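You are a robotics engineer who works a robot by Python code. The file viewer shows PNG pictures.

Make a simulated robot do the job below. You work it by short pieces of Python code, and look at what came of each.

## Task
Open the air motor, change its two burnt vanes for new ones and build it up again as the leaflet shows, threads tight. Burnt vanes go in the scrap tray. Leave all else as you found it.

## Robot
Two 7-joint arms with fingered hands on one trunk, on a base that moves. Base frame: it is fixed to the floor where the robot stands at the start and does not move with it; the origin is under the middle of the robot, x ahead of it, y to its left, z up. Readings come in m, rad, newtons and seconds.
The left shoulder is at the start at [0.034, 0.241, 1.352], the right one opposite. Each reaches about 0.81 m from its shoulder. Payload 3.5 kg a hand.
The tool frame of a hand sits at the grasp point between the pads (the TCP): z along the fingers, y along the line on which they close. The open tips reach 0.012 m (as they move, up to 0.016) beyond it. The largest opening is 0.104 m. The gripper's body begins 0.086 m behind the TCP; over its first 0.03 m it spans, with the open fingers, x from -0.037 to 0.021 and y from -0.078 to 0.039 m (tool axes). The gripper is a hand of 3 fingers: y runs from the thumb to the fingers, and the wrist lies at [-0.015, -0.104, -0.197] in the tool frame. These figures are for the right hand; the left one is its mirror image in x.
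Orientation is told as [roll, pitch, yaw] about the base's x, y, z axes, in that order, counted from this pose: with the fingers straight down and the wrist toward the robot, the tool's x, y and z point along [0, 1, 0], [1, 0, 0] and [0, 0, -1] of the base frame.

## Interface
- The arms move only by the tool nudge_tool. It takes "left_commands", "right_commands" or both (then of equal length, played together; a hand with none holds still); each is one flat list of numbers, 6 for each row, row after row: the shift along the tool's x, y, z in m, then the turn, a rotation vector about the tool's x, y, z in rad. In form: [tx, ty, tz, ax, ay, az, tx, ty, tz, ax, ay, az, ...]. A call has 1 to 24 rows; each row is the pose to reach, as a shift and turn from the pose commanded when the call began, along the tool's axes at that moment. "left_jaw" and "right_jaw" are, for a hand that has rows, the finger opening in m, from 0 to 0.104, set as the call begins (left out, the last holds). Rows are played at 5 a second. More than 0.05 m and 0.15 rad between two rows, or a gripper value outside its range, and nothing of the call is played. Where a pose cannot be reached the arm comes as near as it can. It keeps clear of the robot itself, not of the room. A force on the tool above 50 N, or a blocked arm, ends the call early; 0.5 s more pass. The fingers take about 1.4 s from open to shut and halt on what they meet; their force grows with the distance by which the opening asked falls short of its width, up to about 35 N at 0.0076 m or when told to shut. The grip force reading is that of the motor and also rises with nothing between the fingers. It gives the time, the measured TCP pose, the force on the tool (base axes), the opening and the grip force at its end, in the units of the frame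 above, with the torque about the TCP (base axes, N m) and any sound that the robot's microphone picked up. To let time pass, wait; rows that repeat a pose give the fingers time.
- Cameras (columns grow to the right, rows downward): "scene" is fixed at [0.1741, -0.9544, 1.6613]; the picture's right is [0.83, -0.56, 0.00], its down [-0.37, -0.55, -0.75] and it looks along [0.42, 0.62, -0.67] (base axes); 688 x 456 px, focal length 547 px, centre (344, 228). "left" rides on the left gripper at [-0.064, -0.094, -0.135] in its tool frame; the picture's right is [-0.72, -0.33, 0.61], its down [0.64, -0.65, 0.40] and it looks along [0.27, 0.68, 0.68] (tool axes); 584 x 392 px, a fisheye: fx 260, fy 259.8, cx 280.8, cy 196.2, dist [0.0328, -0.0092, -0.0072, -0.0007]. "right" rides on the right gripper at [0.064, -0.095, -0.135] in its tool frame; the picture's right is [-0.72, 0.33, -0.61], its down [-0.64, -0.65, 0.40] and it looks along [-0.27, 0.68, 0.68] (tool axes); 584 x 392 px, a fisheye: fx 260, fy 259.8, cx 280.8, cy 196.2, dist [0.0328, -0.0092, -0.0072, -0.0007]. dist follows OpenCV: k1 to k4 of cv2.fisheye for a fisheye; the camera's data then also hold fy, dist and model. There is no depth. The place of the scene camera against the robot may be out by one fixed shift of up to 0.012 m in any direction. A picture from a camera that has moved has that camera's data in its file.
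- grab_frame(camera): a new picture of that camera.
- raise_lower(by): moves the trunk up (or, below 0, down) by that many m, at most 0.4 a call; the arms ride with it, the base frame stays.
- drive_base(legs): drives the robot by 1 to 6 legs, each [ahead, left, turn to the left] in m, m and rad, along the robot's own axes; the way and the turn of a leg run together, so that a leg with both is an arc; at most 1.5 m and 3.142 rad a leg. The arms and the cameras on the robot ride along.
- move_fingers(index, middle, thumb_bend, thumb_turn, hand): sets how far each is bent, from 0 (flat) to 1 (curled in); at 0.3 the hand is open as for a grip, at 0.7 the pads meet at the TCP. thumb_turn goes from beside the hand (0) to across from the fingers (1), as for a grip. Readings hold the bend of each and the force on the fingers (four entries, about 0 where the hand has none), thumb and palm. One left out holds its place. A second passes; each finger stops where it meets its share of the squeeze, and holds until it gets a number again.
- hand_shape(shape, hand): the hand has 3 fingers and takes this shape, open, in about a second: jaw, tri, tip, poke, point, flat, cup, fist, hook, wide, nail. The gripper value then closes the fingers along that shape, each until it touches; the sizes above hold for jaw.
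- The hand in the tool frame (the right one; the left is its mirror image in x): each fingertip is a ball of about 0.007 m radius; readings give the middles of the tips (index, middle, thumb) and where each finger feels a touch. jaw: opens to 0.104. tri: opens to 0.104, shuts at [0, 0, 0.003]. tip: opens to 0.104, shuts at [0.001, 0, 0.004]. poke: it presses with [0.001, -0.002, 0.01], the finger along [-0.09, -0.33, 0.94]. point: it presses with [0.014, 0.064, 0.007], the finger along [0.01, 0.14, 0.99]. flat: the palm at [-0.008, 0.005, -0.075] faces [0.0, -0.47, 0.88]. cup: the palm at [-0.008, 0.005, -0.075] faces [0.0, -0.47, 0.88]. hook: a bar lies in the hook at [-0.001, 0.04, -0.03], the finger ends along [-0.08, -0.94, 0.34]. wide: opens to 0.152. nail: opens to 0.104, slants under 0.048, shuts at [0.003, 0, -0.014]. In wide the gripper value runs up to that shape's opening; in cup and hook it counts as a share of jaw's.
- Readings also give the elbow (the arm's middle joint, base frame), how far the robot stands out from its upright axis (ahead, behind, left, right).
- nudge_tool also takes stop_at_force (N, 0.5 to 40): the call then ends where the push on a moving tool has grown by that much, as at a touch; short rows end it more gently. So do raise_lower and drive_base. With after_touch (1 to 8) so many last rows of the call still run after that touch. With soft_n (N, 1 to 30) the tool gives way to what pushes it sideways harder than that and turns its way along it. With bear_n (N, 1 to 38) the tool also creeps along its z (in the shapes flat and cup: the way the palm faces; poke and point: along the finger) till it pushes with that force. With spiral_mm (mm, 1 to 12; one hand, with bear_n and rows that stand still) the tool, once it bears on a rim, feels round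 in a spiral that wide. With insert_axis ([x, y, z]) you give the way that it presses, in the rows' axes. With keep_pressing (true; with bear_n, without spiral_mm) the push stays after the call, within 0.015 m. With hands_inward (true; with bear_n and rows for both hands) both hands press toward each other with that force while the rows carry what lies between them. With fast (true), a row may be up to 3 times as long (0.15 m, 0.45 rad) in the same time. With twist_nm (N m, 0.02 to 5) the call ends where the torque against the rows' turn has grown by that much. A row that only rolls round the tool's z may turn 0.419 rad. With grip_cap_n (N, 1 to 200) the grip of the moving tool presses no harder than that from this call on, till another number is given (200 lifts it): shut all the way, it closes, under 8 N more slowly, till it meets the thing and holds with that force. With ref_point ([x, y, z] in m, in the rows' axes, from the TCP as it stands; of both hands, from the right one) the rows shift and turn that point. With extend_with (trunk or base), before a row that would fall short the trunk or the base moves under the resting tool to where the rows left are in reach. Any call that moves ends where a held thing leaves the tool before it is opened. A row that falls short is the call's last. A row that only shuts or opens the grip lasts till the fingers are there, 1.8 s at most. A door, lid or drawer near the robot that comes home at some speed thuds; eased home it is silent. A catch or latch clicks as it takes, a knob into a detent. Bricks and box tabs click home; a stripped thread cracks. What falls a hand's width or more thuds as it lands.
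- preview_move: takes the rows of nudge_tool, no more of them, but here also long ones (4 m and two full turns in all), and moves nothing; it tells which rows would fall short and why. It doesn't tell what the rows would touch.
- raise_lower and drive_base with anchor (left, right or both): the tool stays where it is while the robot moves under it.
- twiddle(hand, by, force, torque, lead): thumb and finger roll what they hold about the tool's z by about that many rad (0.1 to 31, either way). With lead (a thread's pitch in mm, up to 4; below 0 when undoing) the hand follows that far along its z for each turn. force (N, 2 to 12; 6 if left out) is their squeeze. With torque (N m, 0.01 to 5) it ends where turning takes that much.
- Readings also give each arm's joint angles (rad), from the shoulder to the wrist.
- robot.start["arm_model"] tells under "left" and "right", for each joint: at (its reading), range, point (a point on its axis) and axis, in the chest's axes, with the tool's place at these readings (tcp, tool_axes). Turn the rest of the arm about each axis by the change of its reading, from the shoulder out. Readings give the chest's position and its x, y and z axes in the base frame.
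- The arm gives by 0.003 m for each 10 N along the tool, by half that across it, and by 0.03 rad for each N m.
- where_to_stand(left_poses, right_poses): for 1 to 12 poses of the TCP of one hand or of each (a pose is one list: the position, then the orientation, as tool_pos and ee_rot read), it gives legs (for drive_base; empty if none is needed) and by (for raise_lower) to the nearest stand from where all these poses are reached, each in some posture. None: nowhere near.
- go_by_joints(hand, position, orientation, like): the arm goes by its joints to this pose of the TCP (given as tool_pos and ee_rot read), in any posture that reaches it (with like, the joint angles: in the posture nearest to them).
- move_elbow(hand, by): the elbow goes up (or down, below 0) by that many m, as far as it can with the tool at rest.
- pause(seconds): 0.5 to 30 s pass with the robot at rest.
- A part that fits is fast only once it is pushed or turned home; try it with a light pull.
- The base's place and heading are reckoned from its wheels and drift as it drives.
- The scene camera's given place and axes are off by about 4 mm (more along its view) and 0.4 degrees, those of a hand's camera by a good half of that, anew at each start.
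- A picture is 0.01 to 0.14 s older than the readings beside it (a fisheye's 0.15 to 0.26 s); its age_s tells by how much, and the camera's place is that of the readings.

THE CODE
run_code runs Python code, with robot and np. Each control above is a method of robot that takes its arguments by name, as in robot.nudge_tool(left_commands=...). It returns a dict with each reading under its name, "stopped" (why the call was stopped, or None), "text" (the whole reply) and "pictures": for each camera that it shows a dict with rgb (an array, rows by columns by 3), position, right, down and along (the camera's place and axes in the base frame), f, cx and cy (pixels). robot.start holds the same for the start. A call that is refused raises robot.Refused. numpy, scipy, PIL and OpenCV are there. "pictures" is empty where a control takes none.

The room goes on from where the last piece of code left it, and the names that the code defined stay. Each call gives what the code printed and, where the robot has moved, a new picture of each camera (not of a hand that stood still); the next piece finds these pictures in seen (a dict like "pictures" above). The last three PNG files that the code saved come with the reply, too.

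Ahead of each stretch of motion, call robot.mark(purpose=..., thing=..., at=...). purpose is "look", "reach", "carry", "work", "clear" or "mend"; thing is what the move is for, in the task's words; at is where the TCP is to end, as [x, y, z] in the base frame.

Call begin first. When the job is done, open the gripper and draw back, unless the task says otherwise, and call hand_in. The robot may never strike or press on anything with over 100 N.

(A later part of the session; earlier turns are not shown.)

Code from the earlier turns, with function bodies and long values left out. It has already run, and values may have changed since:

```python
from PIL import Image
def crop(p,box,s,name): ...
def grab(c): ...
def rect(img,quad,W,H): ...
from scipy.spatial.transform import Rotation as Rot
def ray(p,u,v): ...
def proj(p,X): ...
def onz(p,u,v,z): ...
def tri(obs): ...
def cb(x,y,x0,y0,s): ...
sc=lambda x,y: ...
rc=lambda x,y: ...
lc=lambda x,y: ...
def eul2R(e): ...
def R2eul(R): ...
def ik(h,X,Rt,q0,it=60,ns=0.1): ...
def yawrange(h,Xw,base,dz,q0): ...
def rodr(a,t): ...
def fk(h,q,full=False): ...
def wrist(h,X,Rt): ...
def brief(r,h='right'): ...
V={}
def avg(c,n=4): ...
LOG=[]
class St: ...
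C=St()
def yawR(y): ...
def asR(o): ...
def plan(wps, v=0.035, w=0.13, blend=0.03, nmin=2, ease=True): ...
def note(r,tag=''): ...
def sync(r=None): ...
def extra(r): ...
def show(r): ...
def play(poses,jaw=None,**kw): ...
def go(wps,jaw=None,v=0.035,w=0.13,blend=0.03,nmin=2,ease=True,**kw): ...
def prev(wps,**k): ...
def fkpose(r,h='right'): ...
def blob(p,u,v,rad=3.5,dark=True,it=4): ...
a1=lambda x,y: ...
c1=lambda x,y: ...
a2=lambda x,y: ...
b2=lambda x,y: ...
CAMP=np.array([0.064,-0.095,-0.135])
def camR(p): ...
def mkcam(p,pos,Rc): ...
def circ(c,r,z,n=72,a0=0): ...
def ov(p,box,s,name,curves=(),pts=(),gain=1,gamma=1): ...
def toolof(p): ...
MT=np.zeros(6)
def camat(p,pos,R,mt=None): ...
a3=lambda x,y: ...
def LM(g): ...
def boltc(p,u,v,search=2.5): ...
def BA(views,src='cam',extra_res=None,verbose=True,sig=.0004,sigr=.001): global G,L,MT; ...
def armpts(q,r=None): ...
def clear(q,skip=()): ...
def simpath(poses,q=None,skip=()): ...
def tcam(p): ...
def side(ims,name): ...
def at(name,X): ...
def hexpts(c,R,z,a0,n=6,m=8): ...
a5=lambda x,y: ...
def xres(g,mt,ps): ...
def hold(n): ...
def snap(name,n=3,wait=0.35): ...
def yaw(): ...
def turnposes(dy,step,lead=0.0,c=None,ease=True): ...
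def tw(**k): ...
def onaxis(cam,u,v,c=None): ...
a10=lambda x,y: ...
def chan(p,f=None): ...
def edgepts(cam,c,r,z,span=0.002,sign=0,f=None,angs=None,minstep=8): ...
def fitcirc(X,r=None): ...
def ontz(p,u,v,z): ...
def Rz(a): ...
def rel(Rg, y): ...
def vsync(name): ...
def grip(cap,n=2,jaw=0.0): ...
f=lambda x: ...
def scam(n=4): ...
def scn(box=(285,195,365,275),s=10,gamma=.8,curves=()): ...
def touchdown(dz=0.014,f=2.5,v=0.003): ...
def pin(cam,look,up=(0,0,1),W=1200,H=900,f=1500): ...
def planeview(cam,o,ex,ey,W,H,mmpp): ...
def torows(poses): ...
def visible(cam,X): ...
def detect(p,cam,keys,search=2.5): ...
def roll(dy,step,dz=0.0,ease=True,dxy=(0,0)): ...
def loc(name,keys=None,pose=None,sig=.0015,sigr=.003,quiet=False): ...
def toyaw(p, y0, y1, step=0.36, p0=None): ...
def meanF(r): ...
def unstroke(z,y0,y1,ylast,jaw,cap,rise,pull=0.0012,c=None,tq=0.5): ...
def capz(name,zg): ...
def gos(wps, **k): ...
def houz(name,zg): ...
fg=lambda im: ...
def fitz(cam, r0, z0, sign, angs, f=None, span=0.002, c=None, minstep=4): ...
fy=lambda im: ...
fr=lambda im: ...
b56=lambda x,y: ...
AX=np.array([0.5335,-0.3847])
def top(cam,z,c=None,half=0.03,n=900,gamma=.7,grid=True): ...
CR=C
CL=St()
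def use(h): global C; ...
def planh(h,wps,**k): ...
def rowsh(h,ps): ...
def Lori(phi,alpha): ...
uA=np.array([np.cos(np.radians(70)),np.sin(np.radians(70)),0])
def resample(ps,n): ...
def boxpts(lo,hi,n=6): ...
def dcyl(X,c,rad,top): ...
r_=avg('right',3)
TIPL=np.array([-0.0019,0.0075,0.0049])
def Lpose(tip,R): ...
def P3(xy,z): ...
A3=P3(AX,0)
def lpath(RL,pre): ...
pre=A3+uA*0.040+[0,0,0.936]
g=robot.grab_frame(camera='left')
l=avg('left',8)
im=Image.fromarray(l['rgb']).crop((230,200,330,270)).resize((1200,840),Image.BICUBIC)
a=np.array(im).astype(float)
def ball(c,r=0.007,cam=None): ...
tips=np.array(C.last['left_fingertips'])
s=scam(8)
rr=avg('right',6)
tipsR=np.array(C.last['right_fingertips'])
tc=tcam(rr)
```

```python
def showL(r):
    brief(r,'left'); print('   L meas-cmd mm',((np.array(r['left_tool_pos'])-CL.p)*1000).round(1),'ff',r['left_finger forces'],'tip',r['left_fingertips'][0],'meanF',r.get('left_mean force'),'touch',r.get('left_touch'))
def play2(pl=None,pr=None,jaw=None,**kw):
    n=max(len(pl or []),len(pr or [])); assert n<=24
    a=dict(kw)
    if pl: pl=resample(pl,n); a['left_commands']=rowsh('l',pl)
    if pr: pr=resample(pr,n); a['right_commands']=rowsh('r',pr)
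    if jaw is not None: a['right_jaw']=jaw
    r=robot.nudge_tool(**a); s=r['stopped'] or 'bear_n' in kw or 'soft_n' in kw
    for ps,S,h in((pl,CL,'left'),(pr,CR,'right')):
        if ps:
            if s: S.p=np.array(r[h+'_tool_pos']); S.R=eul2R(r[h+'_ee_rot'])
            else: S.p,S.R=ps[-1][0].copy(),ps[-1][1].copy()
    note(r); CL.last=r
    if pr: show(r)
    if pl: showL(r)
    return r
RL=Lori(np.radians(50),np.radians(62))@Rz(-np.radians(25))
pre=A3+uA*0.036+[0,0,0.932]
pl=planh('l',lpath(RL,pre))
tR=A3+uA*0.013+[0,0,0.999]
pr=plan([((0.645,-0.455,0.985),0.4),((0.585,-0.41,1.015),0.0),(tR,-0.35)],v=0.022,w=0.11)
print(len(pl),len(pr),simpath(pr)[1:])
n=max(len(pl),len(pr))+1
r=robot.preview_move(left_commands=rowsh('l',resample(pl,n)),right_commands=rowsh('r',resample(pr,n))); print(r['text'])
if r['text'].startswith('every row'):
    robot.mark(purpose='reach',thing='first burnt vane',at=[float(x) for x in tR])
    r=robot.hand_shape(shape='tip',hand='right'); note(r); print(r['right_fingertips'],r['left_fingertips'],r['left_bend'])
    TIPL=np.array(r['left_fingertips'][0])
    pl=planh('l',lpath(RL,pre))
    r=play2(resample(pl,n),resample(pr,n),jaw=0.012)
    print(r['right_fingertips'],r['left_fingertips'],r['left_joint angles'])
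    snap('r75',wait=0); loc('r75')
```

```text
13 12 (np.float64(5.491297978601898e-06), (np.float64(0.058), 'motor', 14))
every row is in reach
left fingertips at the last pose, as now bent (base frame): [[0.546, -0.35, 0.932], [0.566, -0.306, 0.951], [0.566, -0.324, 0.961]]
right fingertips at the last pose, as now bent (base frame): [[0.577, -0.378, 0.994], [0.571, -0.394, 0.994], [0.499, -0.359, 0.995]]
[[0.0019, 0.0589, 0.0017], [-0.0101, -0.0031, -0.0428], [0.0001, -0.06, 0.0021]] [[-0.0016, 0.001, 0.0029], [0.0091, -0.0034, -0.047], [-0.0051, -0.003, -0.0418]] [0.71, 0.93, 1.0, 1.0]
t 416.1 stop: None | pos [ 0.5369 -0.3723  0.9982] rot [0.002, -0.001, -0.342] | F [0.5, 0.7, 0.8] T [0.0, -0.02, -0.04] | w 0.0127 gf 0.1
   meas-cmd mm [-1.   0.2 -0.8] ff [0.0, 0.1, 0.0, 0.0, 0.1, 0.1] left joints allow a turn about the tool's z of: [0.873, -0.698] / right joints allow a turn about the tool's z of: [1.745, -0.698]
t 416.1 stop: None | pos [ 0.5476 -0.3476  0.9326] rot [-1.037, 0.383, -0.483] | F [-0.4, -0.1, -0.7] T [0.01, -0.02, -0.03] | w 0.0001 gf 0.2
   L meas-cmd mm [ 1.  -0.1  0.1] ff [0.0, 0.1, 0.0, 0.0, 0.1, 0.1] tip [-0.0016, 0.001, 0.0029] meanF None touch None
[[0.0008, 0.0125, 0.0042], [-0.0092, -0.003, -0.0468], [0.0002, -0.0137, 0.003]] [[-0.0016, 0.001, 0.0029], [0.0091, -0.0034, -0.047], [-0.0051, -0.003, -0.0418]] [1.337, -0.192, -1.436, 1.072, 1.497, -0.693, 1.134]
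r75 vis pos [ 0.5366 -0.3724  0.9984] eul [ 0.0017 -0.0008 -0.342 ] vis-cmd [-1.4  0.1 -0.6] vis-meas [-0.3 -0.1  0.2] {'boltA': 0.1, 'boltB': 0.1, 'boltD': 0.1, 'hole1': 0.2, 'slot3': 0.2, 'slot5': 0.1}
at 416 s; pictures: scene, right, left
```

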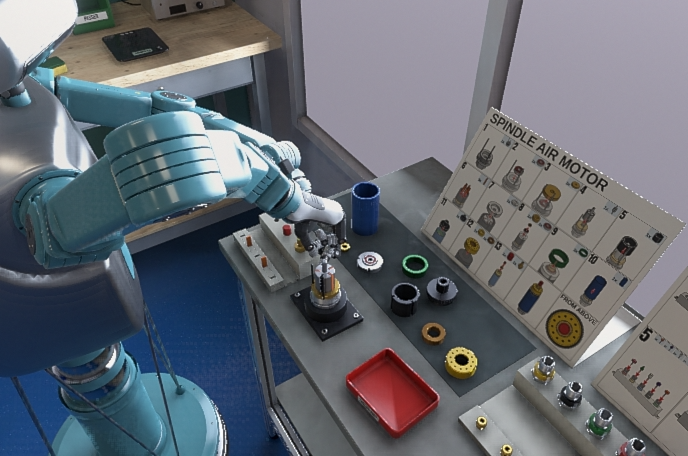

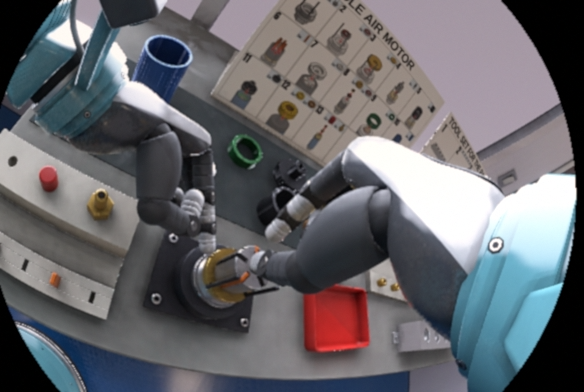

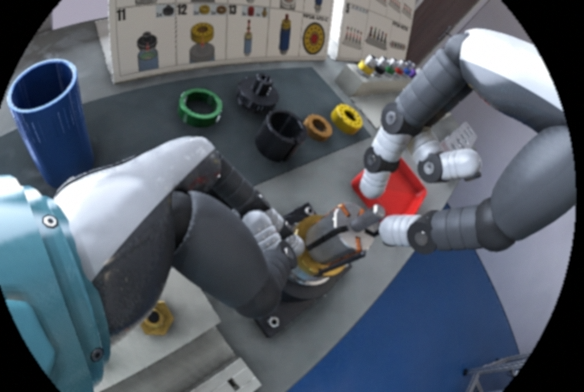

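```python
def snapL(name,n=4):
    p=avg('left',n); p['r']={k:v for k,v in C.last.items() if k!='pictures'}; V[name]=p; return p
pL=snapL('l75')
rL=pL['r']; posL=np.array(rL['left_tool_pos']); RLm=eul2R(rL['left_ee_rot']); tipm=posL+RLm@TIPL
print('tip meas',tipm, (tipm-A3)@uA,(tipm-A3)@np.cross([0,0,1],uA))
tv=np.cross([0,0,1],uA)
def vane(az,dz=0,r0=.0082,r1=.0178,th=.0016,c=None):
    c=A3 if c is None else c
    u=np.array([np.cos(az),np.sin(az),0]);t=np.cross([0,0,1],u); pts=[]
    seg=lambda a,b:[a+(b-a)*k for k in np.linspace(0,1,14)]
    z0,z1=np.array([0,0,.917+dz]),np.array([0,0,.957+dz])
    for s in(-1,1): pts+=seg(c+u*r1+t*s*th+z0,c+u*r1+t*s*th+z1)+seg(c+u*r0+t*s*th+z1,c+u*r1+t*s*th+z1)
    return np.array(pts)
cam=V['r75']['cam']
a=ov(cam,(175,220,285,310),10,None,curves=[ball(tipm,cam=cam),vane(np.radians(70)),circ(AX,.0175,.957),circ(AX,.025,.917)],gamma=.7)
b=ov(cam,(175,220,285,310),10,None,gamma=.7)
a.save('a.png'); b.save('b.png')
ov(pL,(270,185,400,295),9,'c.png',curves=[ball(tipm,cam=pL),vane(np.radians(70)),circ(AX,.0175,.957),circ(AX,.025,.917)],gamma=.7)
```

```text
tip meas [ 0.5469 -0.3509  0.9321] 0.03628512186402988 -0.0010015343197962174
at 416 s; pictures: a.png, b.png, c.png
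```

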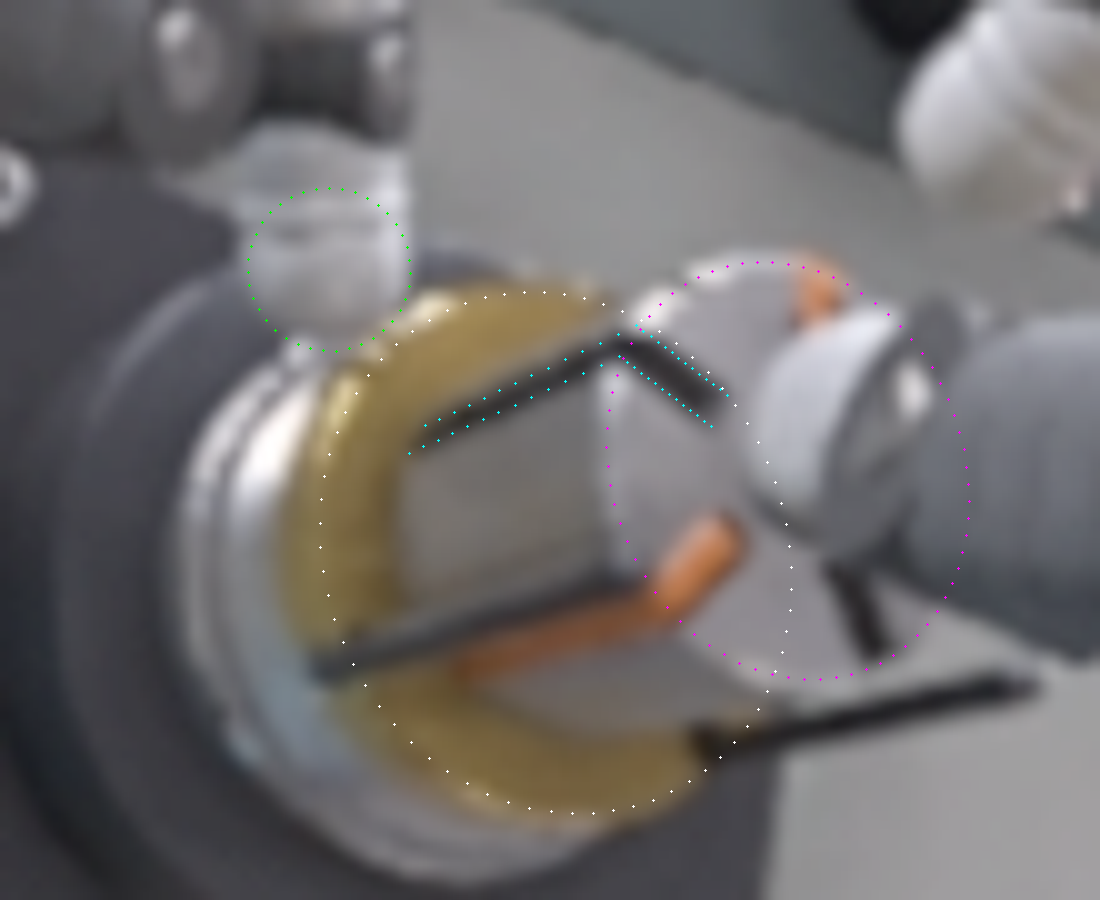

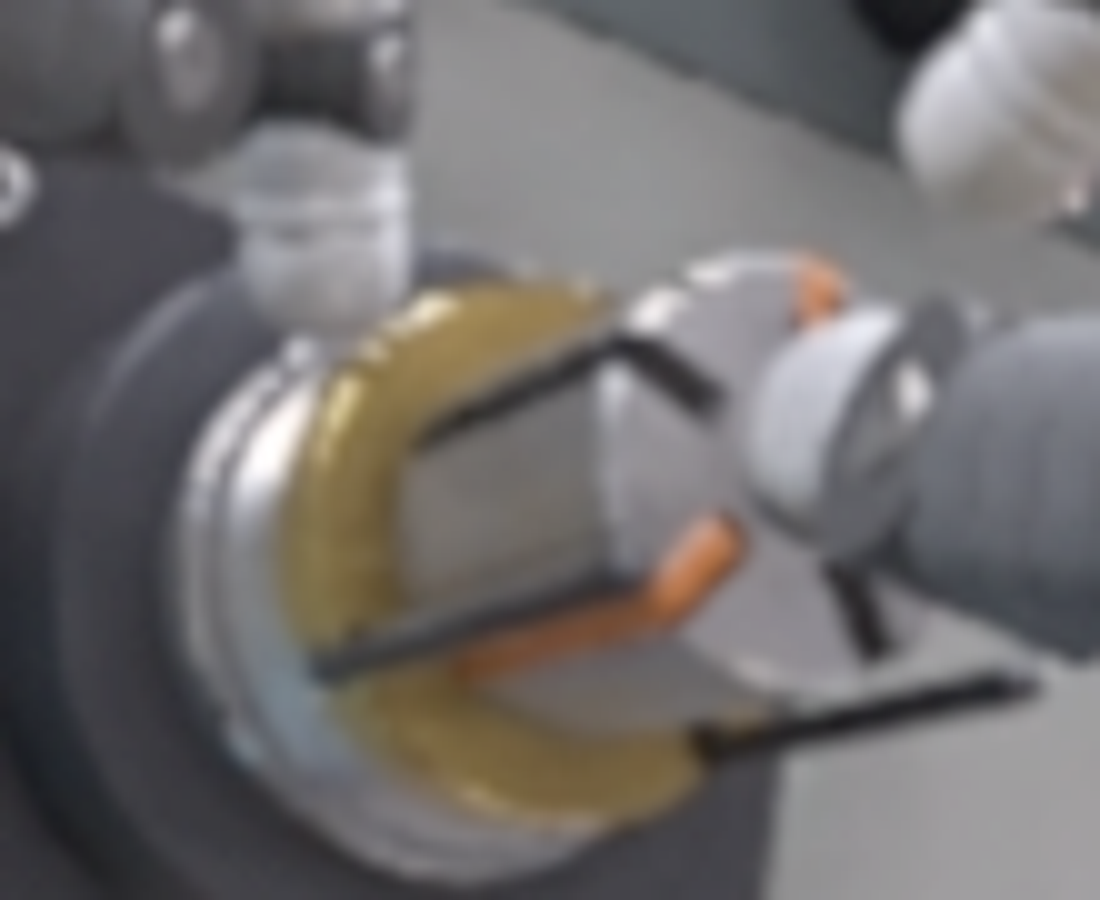

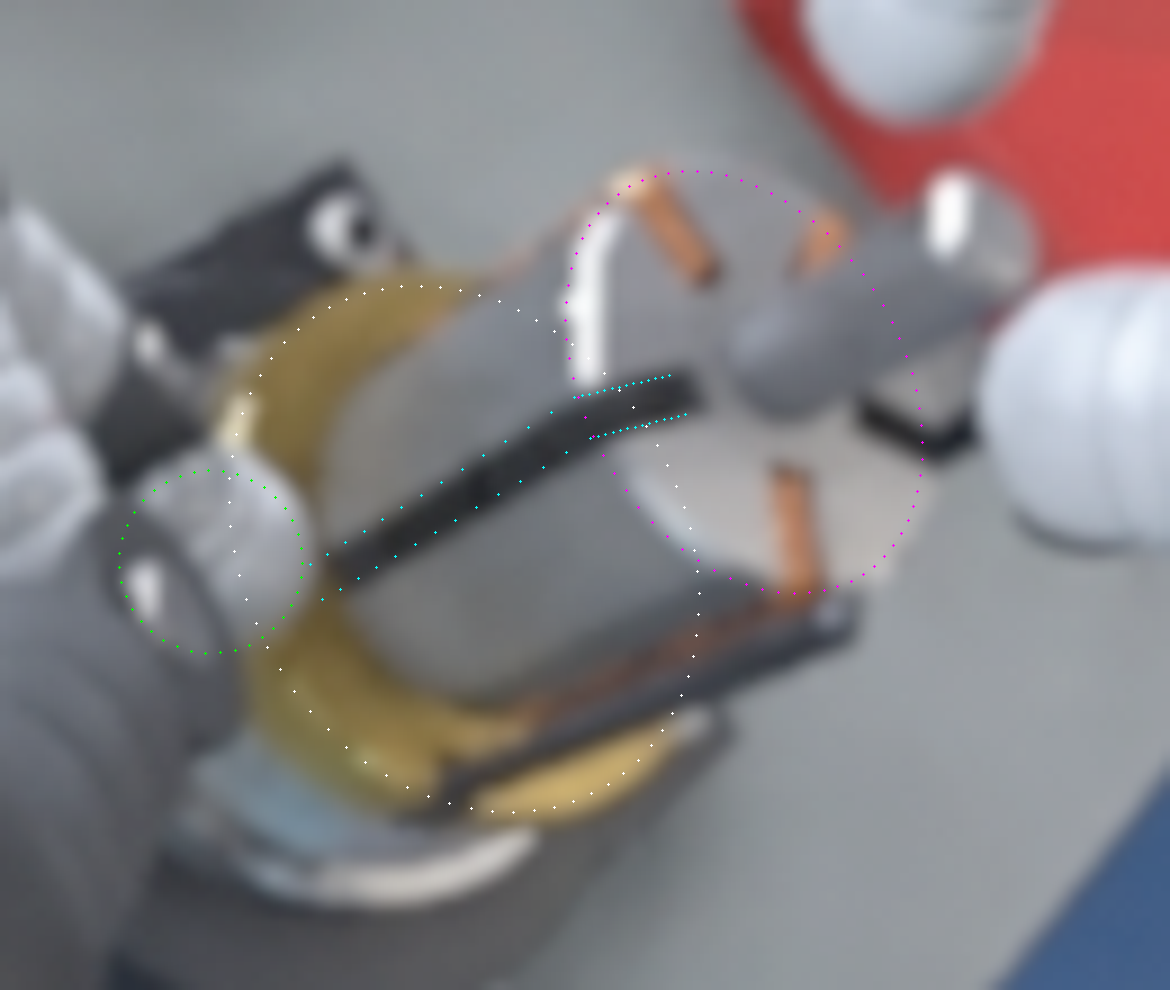

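```python
def tipL(r=None):
    r=r or C.last; t=np.array(r['left_tool_pos'])+eul2R(r['left_ee_rot'])@np.array(r['left_fingertips'][0]); d=t-A3
    return t,np.array([d@uA*1000,d@tv*1000,t[2]]).round(4)
def Lt(rad,tan,z): return Lpose(A3+uA*rad+tv*tan+[0,0,z],RL)
pl=planh('l',[(Lt(0.0265,0.0013,0.9275),RL)],v=0.005); pl+=[pl[-1]]
r=play2(pl); print(tipL())
def look2(nm,dz=0,az=70):
    snap('r'+nm,wait=0); loc('r'+nm); pL=snapL('l'+nm); t=tipL()[0]; cam=V['r'+nm]['cam']
    cv=lambda c:[ball(t,cam=c),vane(np.radians(az),dz),circ(AX,.0175,.957)]
    u=proj(cam,A3+uA*.012+[0,0,.95]).round().astype(int); ov(cam,(u[0]-55,u[1]-45,u[0]+55,u[1]+45),10,'a.png',curves=cv(cam),gamma=.7)
    u=proj(pL,A3+uA*.012+[0,0,.95]).round().astype(int); ov(pL,(u[0]-60,u[1]-50,u[0]+60,u[1]+50),9,'b.png',curves=cv(pL),gamma=.7)
look2('76')
```

```text
t 417.2 stop: None | pos [ 0.5429 -0.3556  0.9278] rot [-1.035, 0.384, -0.485] | F [-0.1, -1.1, -0.2] T [0.01, -0.01, 0.0] | w 0.0001 gf 0.2
   L meas-cmd mm [ 0.8  0.4 -0.2] ff [0.0, 0.0, 0.1, 0.0, 0.0, 0.1] tip [-0.0016, 0.001, 0.0029] meanF None touch None
(array([ 0.5421, -0.3589,  0.9273]), array([27.1598,  0.6886,  0.9273]))
r76 vis pos [ 0.5364 -0.3724  0.9987] eul [ 0.0018 -0.0014 -0.3409] vis-cmd [-1.5  0.1 -0.3] vis-meas [-0.6  0.1  0.6] {'boltA': 0.1, 'boltB': 0.1, 'hole1': 0.2, 'slot3': 0.1, 'slot5': 0.1}
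at 417 s; pictures: scene, left, a.png, b.png
```

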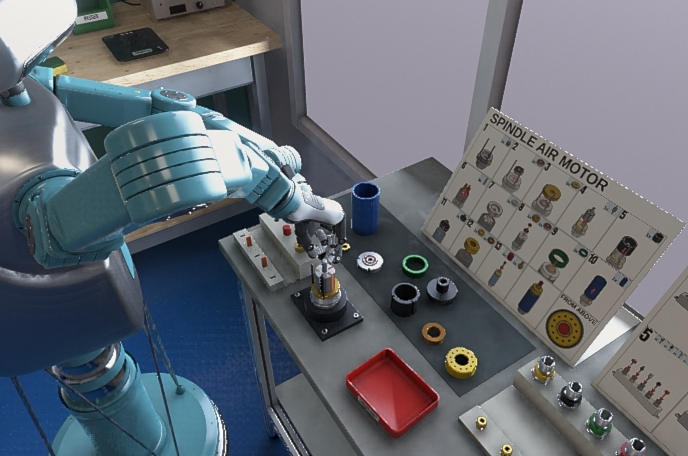

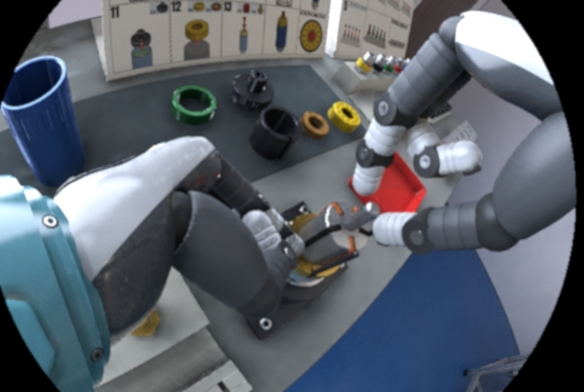

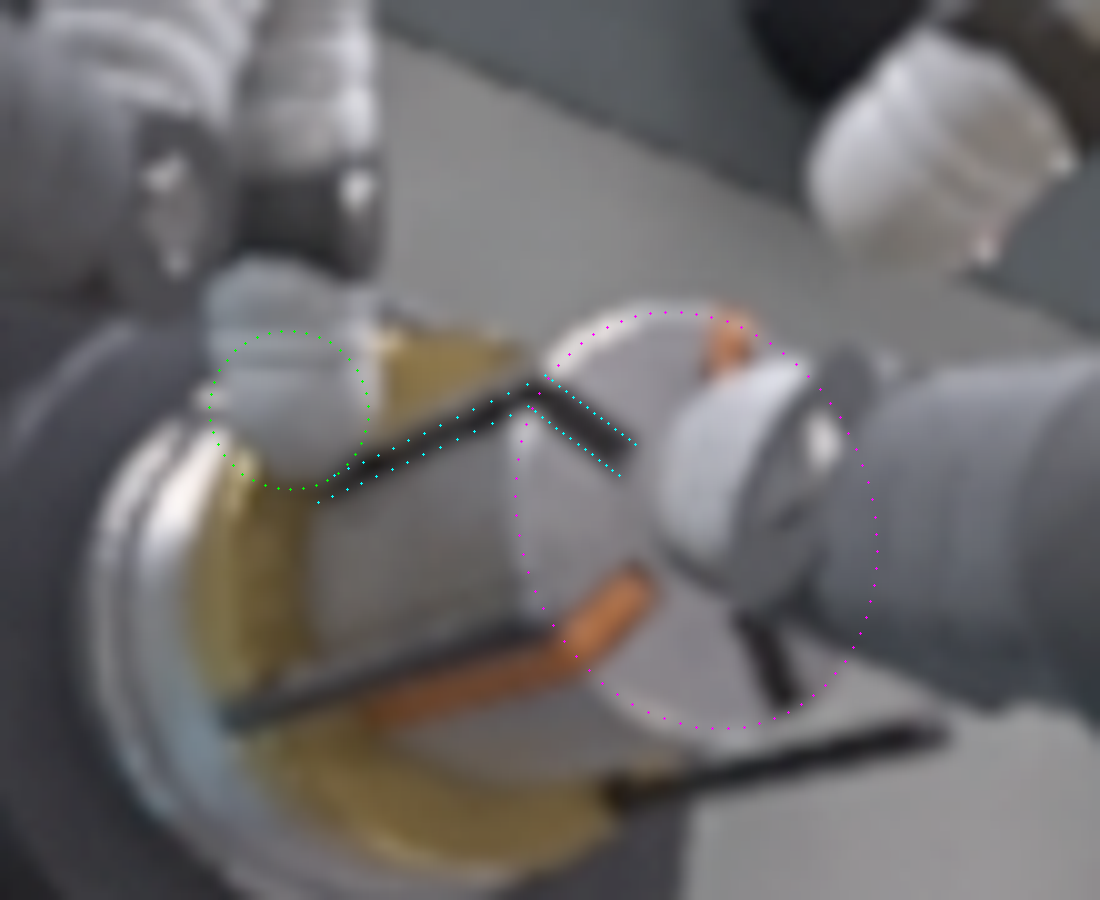

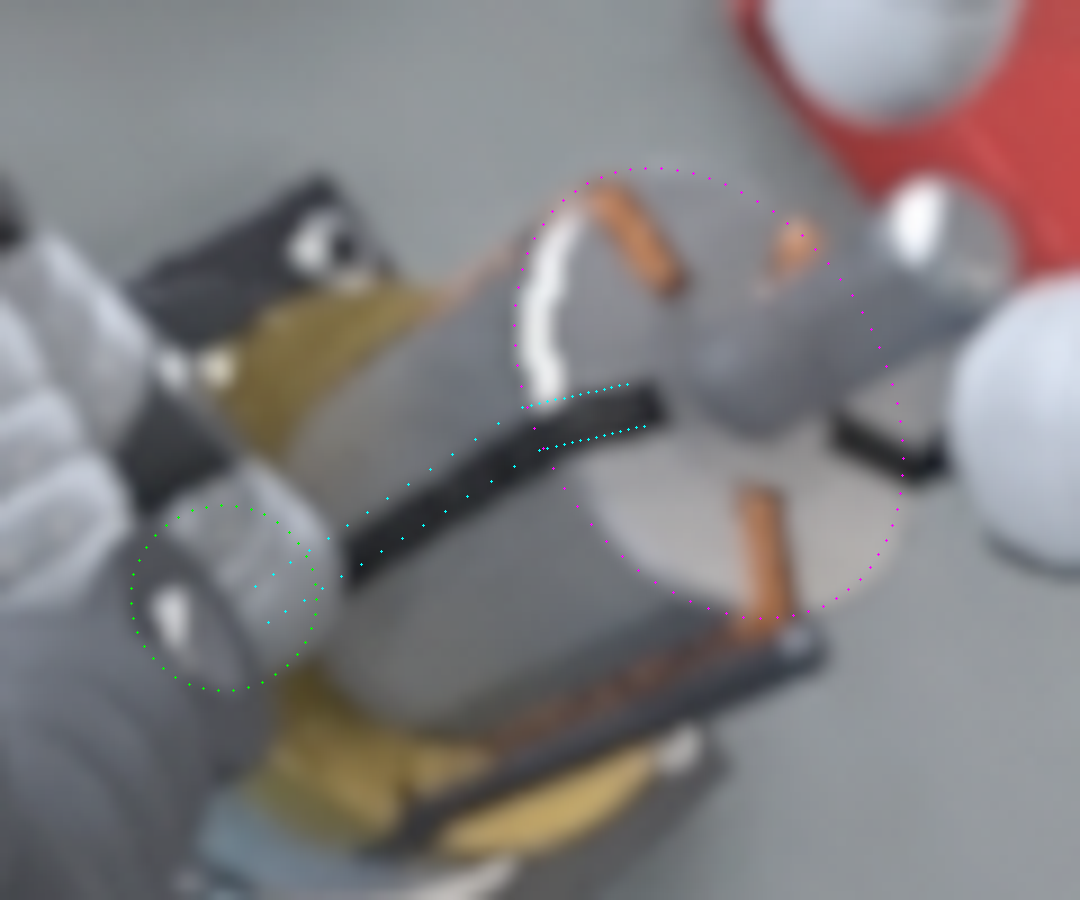

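```python
axL=[float(x) for x in CL.R.T@(-uA)]
p0=CL.p.copy()
pl=[(p0.copy(),RL)]*5+[(p0+[0,0,z],RL) for z in(0.001,0.003,0.005,0.007,0.008,0.008)]
robot.mark(purpose='work',thing='first burnt vane',at=[float(x) for x in pl[-1][0]-uA*0.0027])
try:
    r=play2(pl,bear_n=4,insert_axis=axL,keep_pressing=True); print(r['text']); print(tipL())
    look2('77',0.008)
except robot.Refused as e: print('refused',e)
```

```text
t 420.0 stop: None | pos [ 0.5421 -0.3588  0.9373] rot [-1.033, 0.385, -0.482] | F [0.6, 3.4, 0.7] T [0.03, 0.0, -0.02] | w 0.0001 gf 0.1
   L meas-cmd mm [0. 0. 0.] ff [4.2, 0.1, 0.0, 0.0, 0.1, 0.0] tip [-0.0016, 0.001, 0.0029] meanF None touch [[-0.0056, 0.003, 0.0115], None, None]
t: 420.0
left_tool_pos: [0.5421, -0.3588, 0.9373]
left_ee_rot: [-1.033, 0.385, -0.482]
left_contact_force: [0.6, 3.4, 0.7]
left_still pressing with: 4
left_ft_torque: [0.03, 0.0, -0.02]
left_grip_width: 0.0001
left_grasp_force: 0.1
left_shape: poke
left_bend: [0.71, 0.93, 1.0, 1.0]
left_finger forces: [4.2, 0.1, 0.0, 0.0, 0.1, 0.0]
left_fingertips: [[-0.0016, 0.001, 0.0029], [0.0091, -0.0034, -0.047], [-0.0051, -0.003, -0.0418]]
left_touch: [[-0.0056, 0.003, 0.0115], -, -]
left_joint angles: [1.377, -0.229, -1.494, 1.038, 1.543, -0.654, 1.154]
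left_elbow: [0.458, 0.0833, 1.0786]
right_tool_pos: [0.5371, -0.372, 0.9982]
right_ee_rot: [0.002, -0.001, -0.342]
right_contact_force: [0.0, 0.0, -0.1]
right_ft_torque: [0.02, -0.02, -0.02]
right_grip_width: 0.0129
right_grasp_force: 0.0
right_shape: tip
right_bend: [0.65, 0.93, 0.65, 1.0]
right_finger forces: [0.0, 0.0, 0.1, 0.0, 0.0, 0.0]
right_fingertips: [[-0.0001, 0.0127, 0.0046], [-0.0092, -0.003, -0.0468], [0.0002, -0.0137, 0.003]]
right_joint angles: [-0.176, 2.32, 0.169, 2.45, 1.063, -0.894, 1.845]
right_elbow: [0.2809, -0.5172, 1.3623]
left joints allow a turn about the tool's z of: [0.873, -0.524]
trunk travel left (down, up): [-0.271, 0.483]
robot x, y, heading: [0.1145, -0.0637, -0.001]
stands out: [0.514, 0.24, 0.304, 0.533]
chest position: [0.1678, -0.06, 1.1774]
chest axes: [[0.9884, 0.001, -0.152], [-0.0011, 1.0, -0.0004], [0.152, 0.0006, 0.9884]]
(array([ 0.5413, -0.3621,  0.9368]), array([23.8811,  0.3385,  0.9368]))
r77 vis pos [ 0.5365 -0.3722  0.9984] eul [ 0.0031 -0.001  -0.341 ] vis-cmd [-1.4  0.3 -0.6] vis-meas [-0.6 -0.2  0.2] {'boltA': 0.1, 'boltB': 0.1, 'hole1': 0.2, 'slot3': 0.1, 'slot5': 0.1}
at 420 s; pictures: scene, left, a.png, b.png
```

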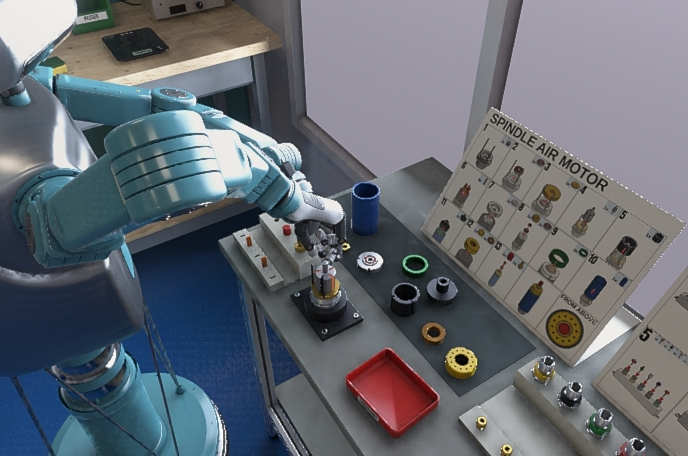

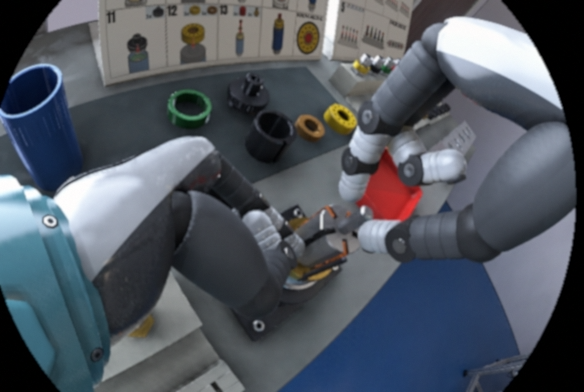

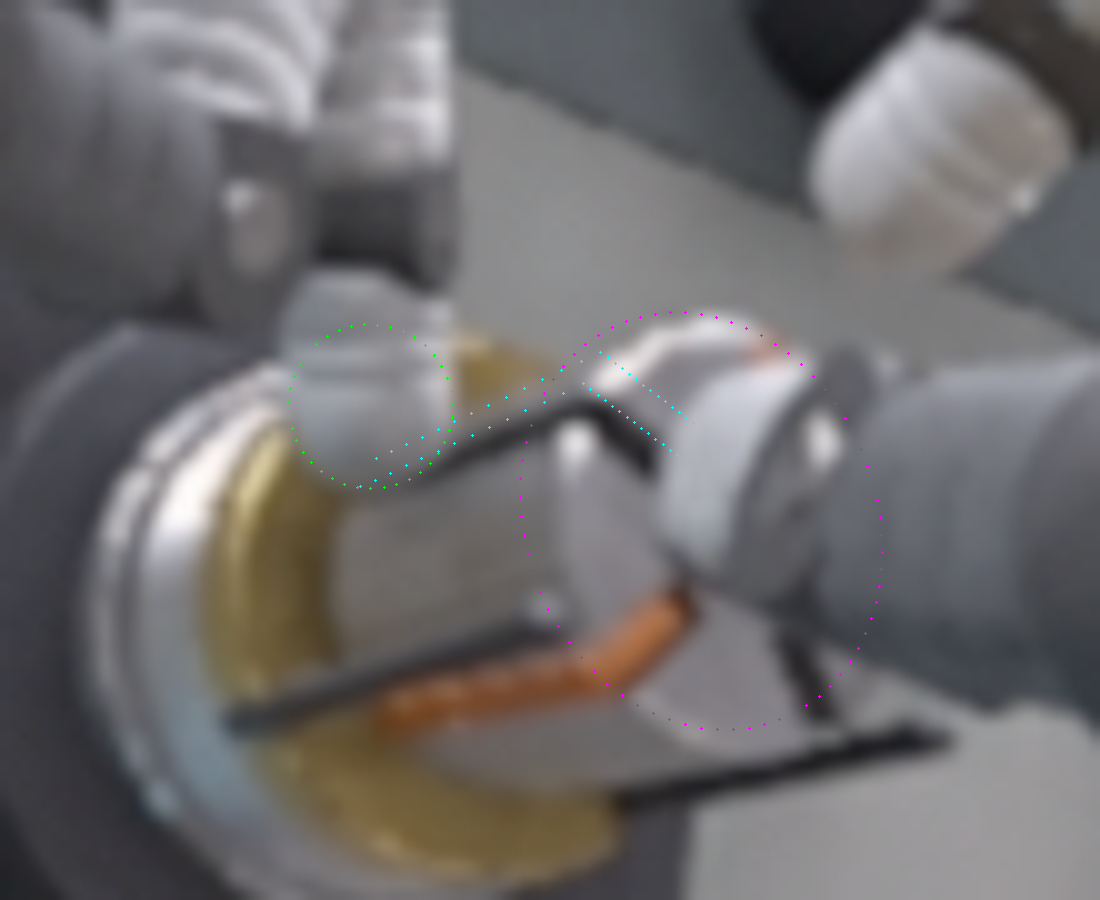

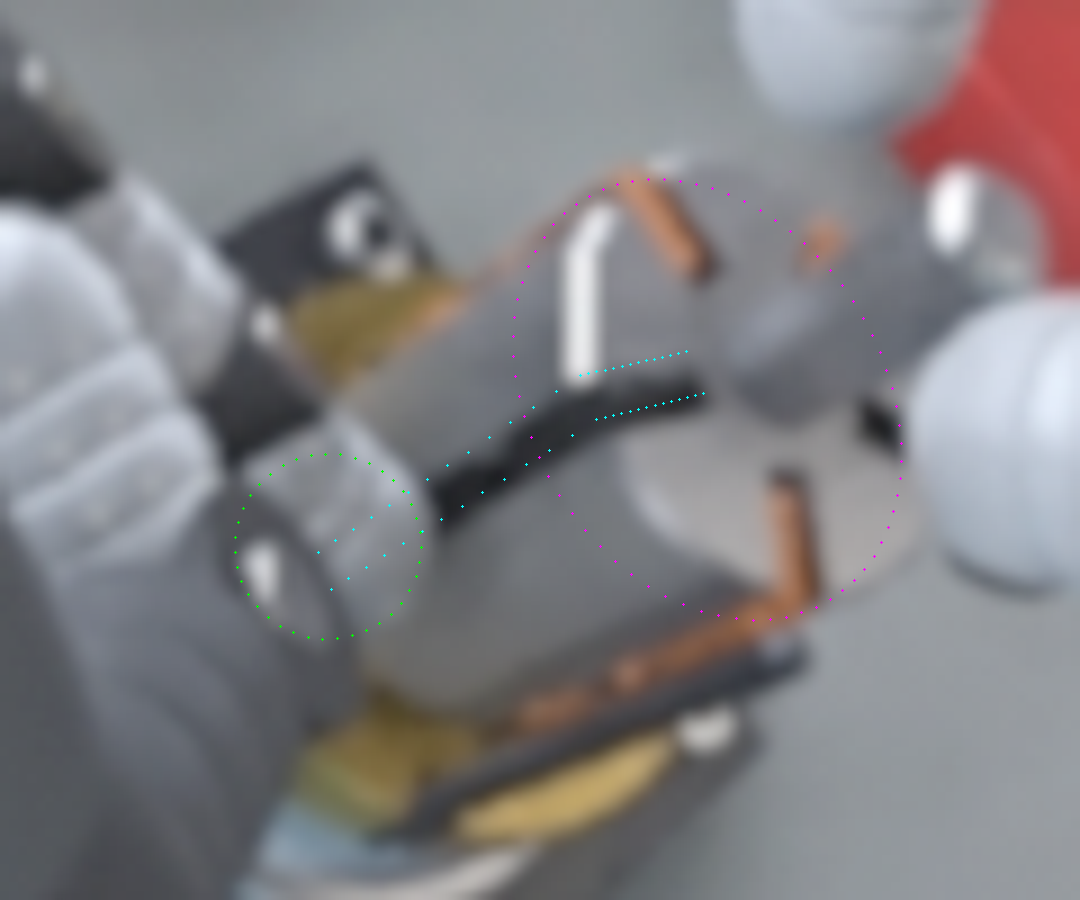

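```python
ims=[]
for nm in('76','77'):
    cam=V['r'+nm]['cam']; ims.append(Image.fromarray(np.clip(255*(pin(cam,A3+[0,0,.945],W=600,H=700,f=1250)/255.)**.7,0,255).astype(np.uint8)))
side(ims).save('a.png') if False else None
W=Image.new('RGB',(1200,700)); W.paste(ims[0],(0,0)); W.paste(ims[1],(600,0)); W.save('a.png')
ims=[]
for nm in('76','77'):
    cam=V['l'+nm]; ims.append(Image.fromarray(np.clip(255*(pin(cam,A3+[0,0,.945],W=600,H=700,f=1150)/255.)**.7,0,255).astype(np.uint8)))
W=Image.new('RGB',(1200,700)); W.paste(ims[0],(0,0)); W.paste(ims[1],(600,0)); W.save('b.png')
s=scam(8); V['s77']=s
ov(s,(295,245,355,315),14,'c.png',curves=[circ(AX,.0175,.957),circ(AX,.005,.9815),circ(AX,.025,.917)],gamma=.8)
```

```text
at 420 s; pictures: a.png, b.png, c.png
```

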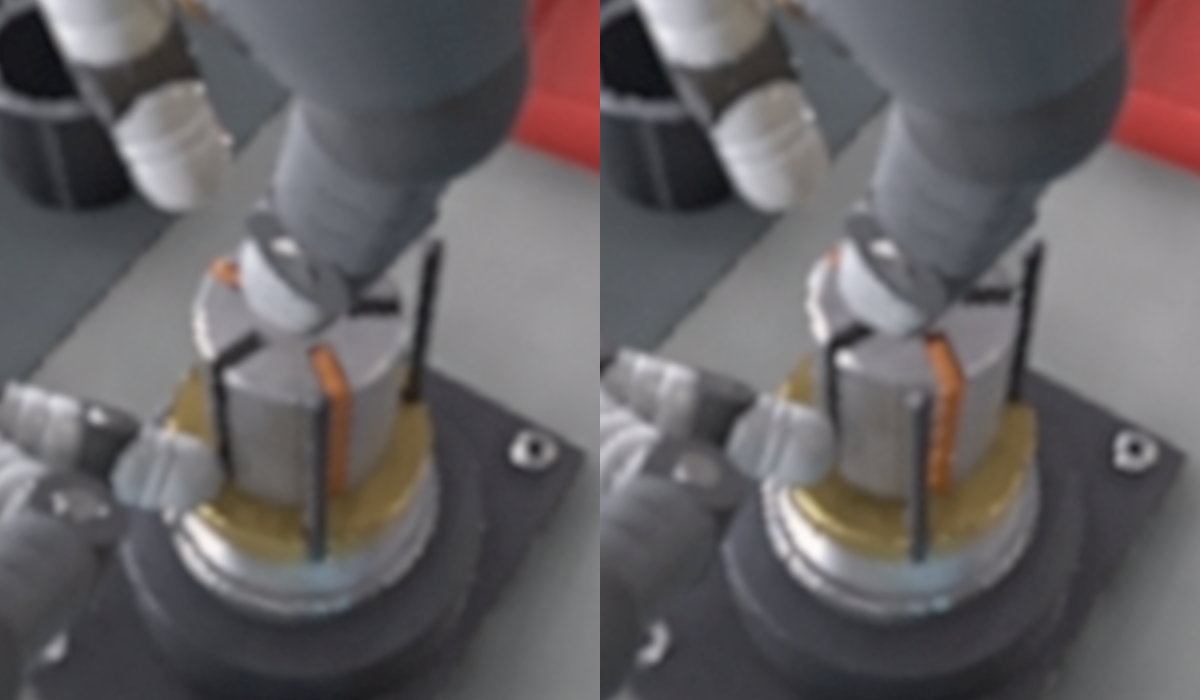

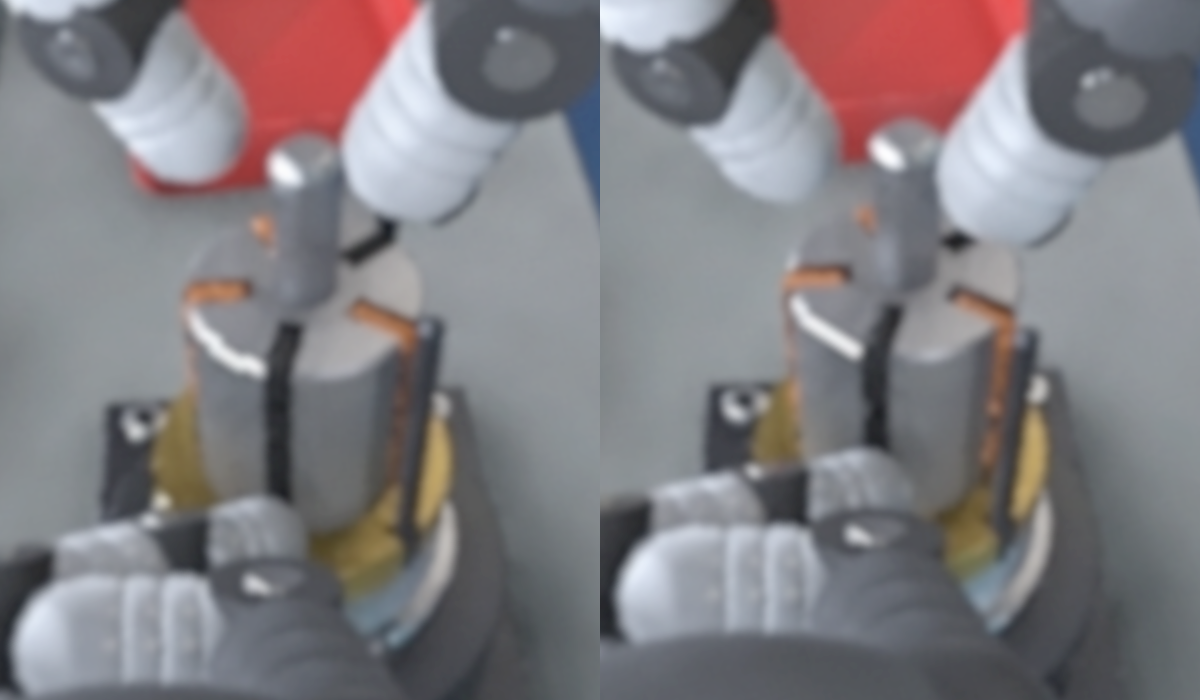

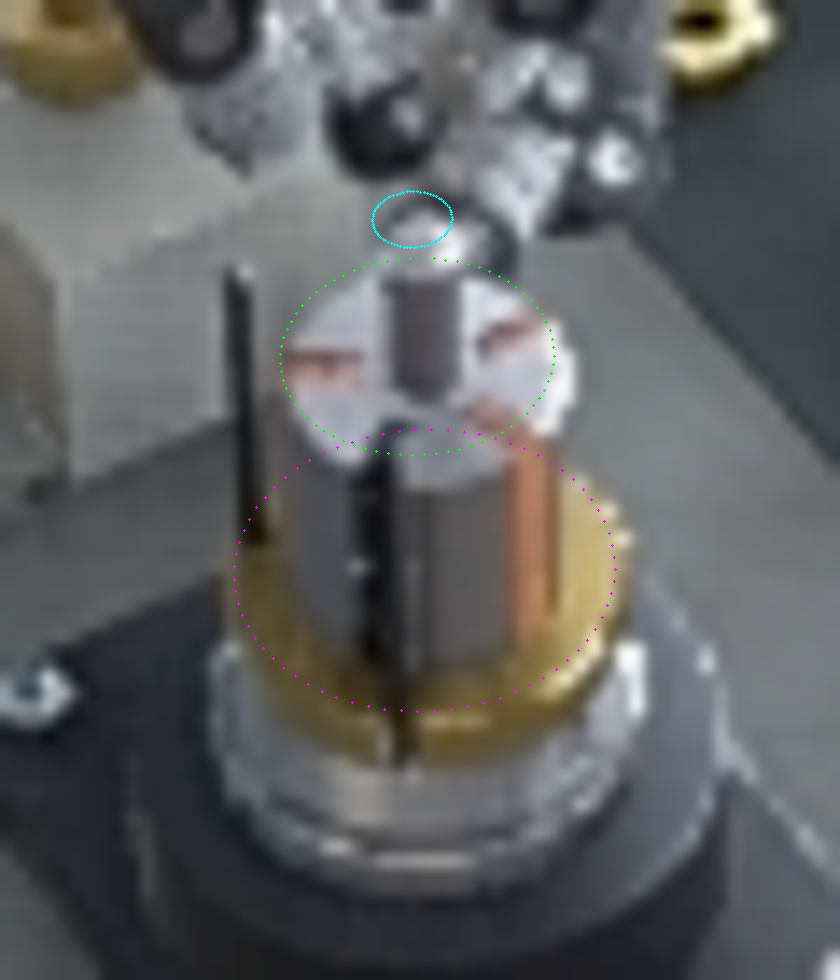

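```python
n=0
for tag,p,R,r in LOG:
    t=r.get('right_touch')
    if t:
        tips=np.array(r['right_fingertips']); s=''
        for i,x in enumerate(t):
            if x is not None: d=(np.array(x)-tips[i])*1000; s+=' f%d %s |%.1f| %.0fN'%(i,d.round(1),np.linalg.norm(d),r['right_finger forces'][[0,1,4][i]])
        if r['right_shape']=='tip' or n%6==0: print(r['t'],r['right_shape'],r['right_grip_width'],s)
        n+=1
print(robot.start['text'][:1500])
```

```text
10.6 tip 0.0108  f0 [ 1.2 -4.9  0. ] |5.0| 15N f2 [-1.2  5.1 -0.6] |5.3| 15N
12.5 tip 0.0085  f0 [-2.3 -4.  -1.2] |4.8| 6N f2 [-1.2  6.3 -0.4] |6.4| 6N
15.0 tip 0.0103  f0 [-2.6 -3.4  0.8] |4.4| 6N f2 [-2.5  5.9 -0.6] |6.4| 6N
16.2 tip 0.0104  f0 [-0.7 -1.8  1.1] |2.2| 8N f2 [-2.   6.2  0. ] |6.5| 7N
23.2 tip 0.0245  f0 [-0.1 -3.8 -0.2] |3.8| 5N f2 [0.2 5.  1.5] |5.2| 6N
24.9 tip 0.0191  f0 [ 1.4 -2.7  0.3] |3.1| 18N f2 [0.5 4.5 0. ] |4.5| 19N
28.6 tip 0.0157  f0 [-1.6 -1.7 -0.3] |2.4| 35N f2 [2.2 2.2 0.1] |3.1| 34N
156.7 tip 0.0159  f0 [-0.3 -3.5  1.1] |3.7| 6N f2 [-0.2  6.6 -0.5] |6.6| 6N
158.3 tip 0.0148  f0 [-0.3 -3.9  0.3] |3.9| 11N f2 [0.2 5.6 0.1] |5.6| 11N
163.7 tip 0.0148  f0 [-0.9 -2.5  1. ] |2.8| 10N f2 [0.4 5.9 0.6] |5.9| 10N
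164.7 tip 0.0148  f0 [-0.5 -3.3  0.8] |3.4| 11N f2 [ 0.3  4.8 -0.5] |4.8| 10N
166.1 tip 0.0152  f0 [ 0.5 -3.7  1.3] |4.0| 12N f2 [-0.2  6.   0. ] |6.0| 11N
167.2 tip 0.0152  f0 [ 1.4 -3.5  1.1] |3.9| 12N f2 [-0.3  5.4 -0.7] |5.5| 10N
193.6 tri 0.0336  f0 [-3.2 -3.   0.4] |4.4| 5N f1 [ 2.8 -4.1 -1.3] |5.1| 6N f2 [ 0.6  3.6 -0.5] |3.7| 10N
214.7 tri 0.0476  f0 [-2. -4. -1.] |4.6| 11N f1 [ 1.8 -4.2 -0.2] |4.6| 11N f2 [-1.5  4.1  0.1] |4.4| 17N
265.2 tri 0.0485  f0 [-1.7 -6.2 -0.3] |6.4| 6N f1 [ 0.3 -4.8 -0.7] |4.9| 8N f2 [ 0.6  4.1 -0.6] |4.2| 14N
285.0 tri 0.0463  f0 [-1.7 -4.4  0.8] |4.8| 9N f1 [ 1.  -4.  -1.1] |4.3| 9N f2 [0.6 1.8 0.5] |2.0| 16N
332.7 tri 0.0424  f0 [ 0.1  0.  -0.4] |0.4| 7N f1 [ 3.3 -1.8  6.5] |7.5| 5N f2 [ 1.   1.1 -0.2] |1.5| 12N
353.8 tri 0.0445  f0 [-1.3 -4.1  0.5] |4.3| 3N f1 [ 0.3 -5.5 -1.2] |5.6| 3N f2 [-0.3  6.2  0.6] |6.2| 6N
368.5 tip 0.0182  f0 [-0.6 -3.2  0.2] |3.3| 10N f2 [2.1 6.  0.3] |6.4| 10N
369.6 tip 0.0181  f0 [-1.7 -4.1 -0.1] |4.4| 11N f2 [ 1.9  6.9 -0.3] |7.2| 11N
370.6 tip 0.0158  f0 [-0.6 -4.9 -0.7] |5.0| 7N f2 [ 0.1  4.6 -0.7] |4.7| 7N
374.5 tip 0.0171  f0 [-0.3 -5.  -1.5] |5.2| 7N f2 [0.7 5.3 0.2] |5.3| 7N
375.9 tip 0.0166  f0 [-0.2 -5.   1. ] |5.1| 7N f2 [1.1 2.9 0.2] |3.1| 7N
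398.9 tri 0.0435  f0 [-2.  -3.9  0.5] |4.4| 5N f1 [ 2.  -3.5  0.4] |4.1| 6N f2 [-0.2  4.3 -0.3] |4.3| 12N
t: 0.0
left_tool_pos: [0.5287, -0.012, 1.224]
left_ee_rot: [0.0, 0.001, 0.001]
left_contact_force: [-0.6, 0.1, 0.4]
left_ft_torque: [-0.03, 0.05, -0.03]
left_grip_width: 0.1038
left_grasp_force: 0.0
left_shape: jaw
left_bend: [0.3, 0.3, 0.3, 0.97]
left_finger forces: [0.0, 0.0, 0.1, 0.0, 0.0, 0.0]
left_fingertips: [[-0.0055, 0.0584, 0.0027], [0.0106, 0.0593, 0.0039], [0.0005, -0.0595, 0.0012]]
left_joint angles: [1.141, -0.14, -0.675, 1.517, 0.192, -1.953, 0.74]
left_elbow: [0.3109, 0.1829, 1.239]
right_tool_pos: [0.3627, -0.4256, 1.1833]
right_ee_rot: [-0.002, -0.002, 0.0]
right_contact_force: [0.4, -1.0, -0.7]
right_ft_torque: [0.01, -0.04, 0.02]
right_grip_width: 0.1036
right_grasp_force: 0.1
right_shape: jaw
right_bend: [0.3, 0.3, 0.3, 0.97]
right_finger forces: [0.0, 0.1, 0.0, 0.0, 0.1, 0.0]
right_fingertips: [[0.0057, 0.0585, 0.0032], [-0.0107, 0.0587, 0.004], [-0.0005, -0.0594, 0.0025]]
right_joint angles: [0.033, 2.475, -0.553, 2.255, 1.497, -0.101, 0.812]
right_elbow: [0.0596, -0.4372, 1.5783]
trunk travel left (down, up): [-0.447, 0.307]
robot x, y, heading: [-0.0036, 0.0013, 0.004]
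stands out: [0.604, 0.24, 0.3, 0.513]
chest position: [0.014, 0.0001, 1.353]
chest axes: [[0.9992, 0.0, -0.0402], [0.0, 1.0, 0.0], [0.0402, 0.0, 0.9992]]
at 420 s; pictures: none, as the robot has not moved
```

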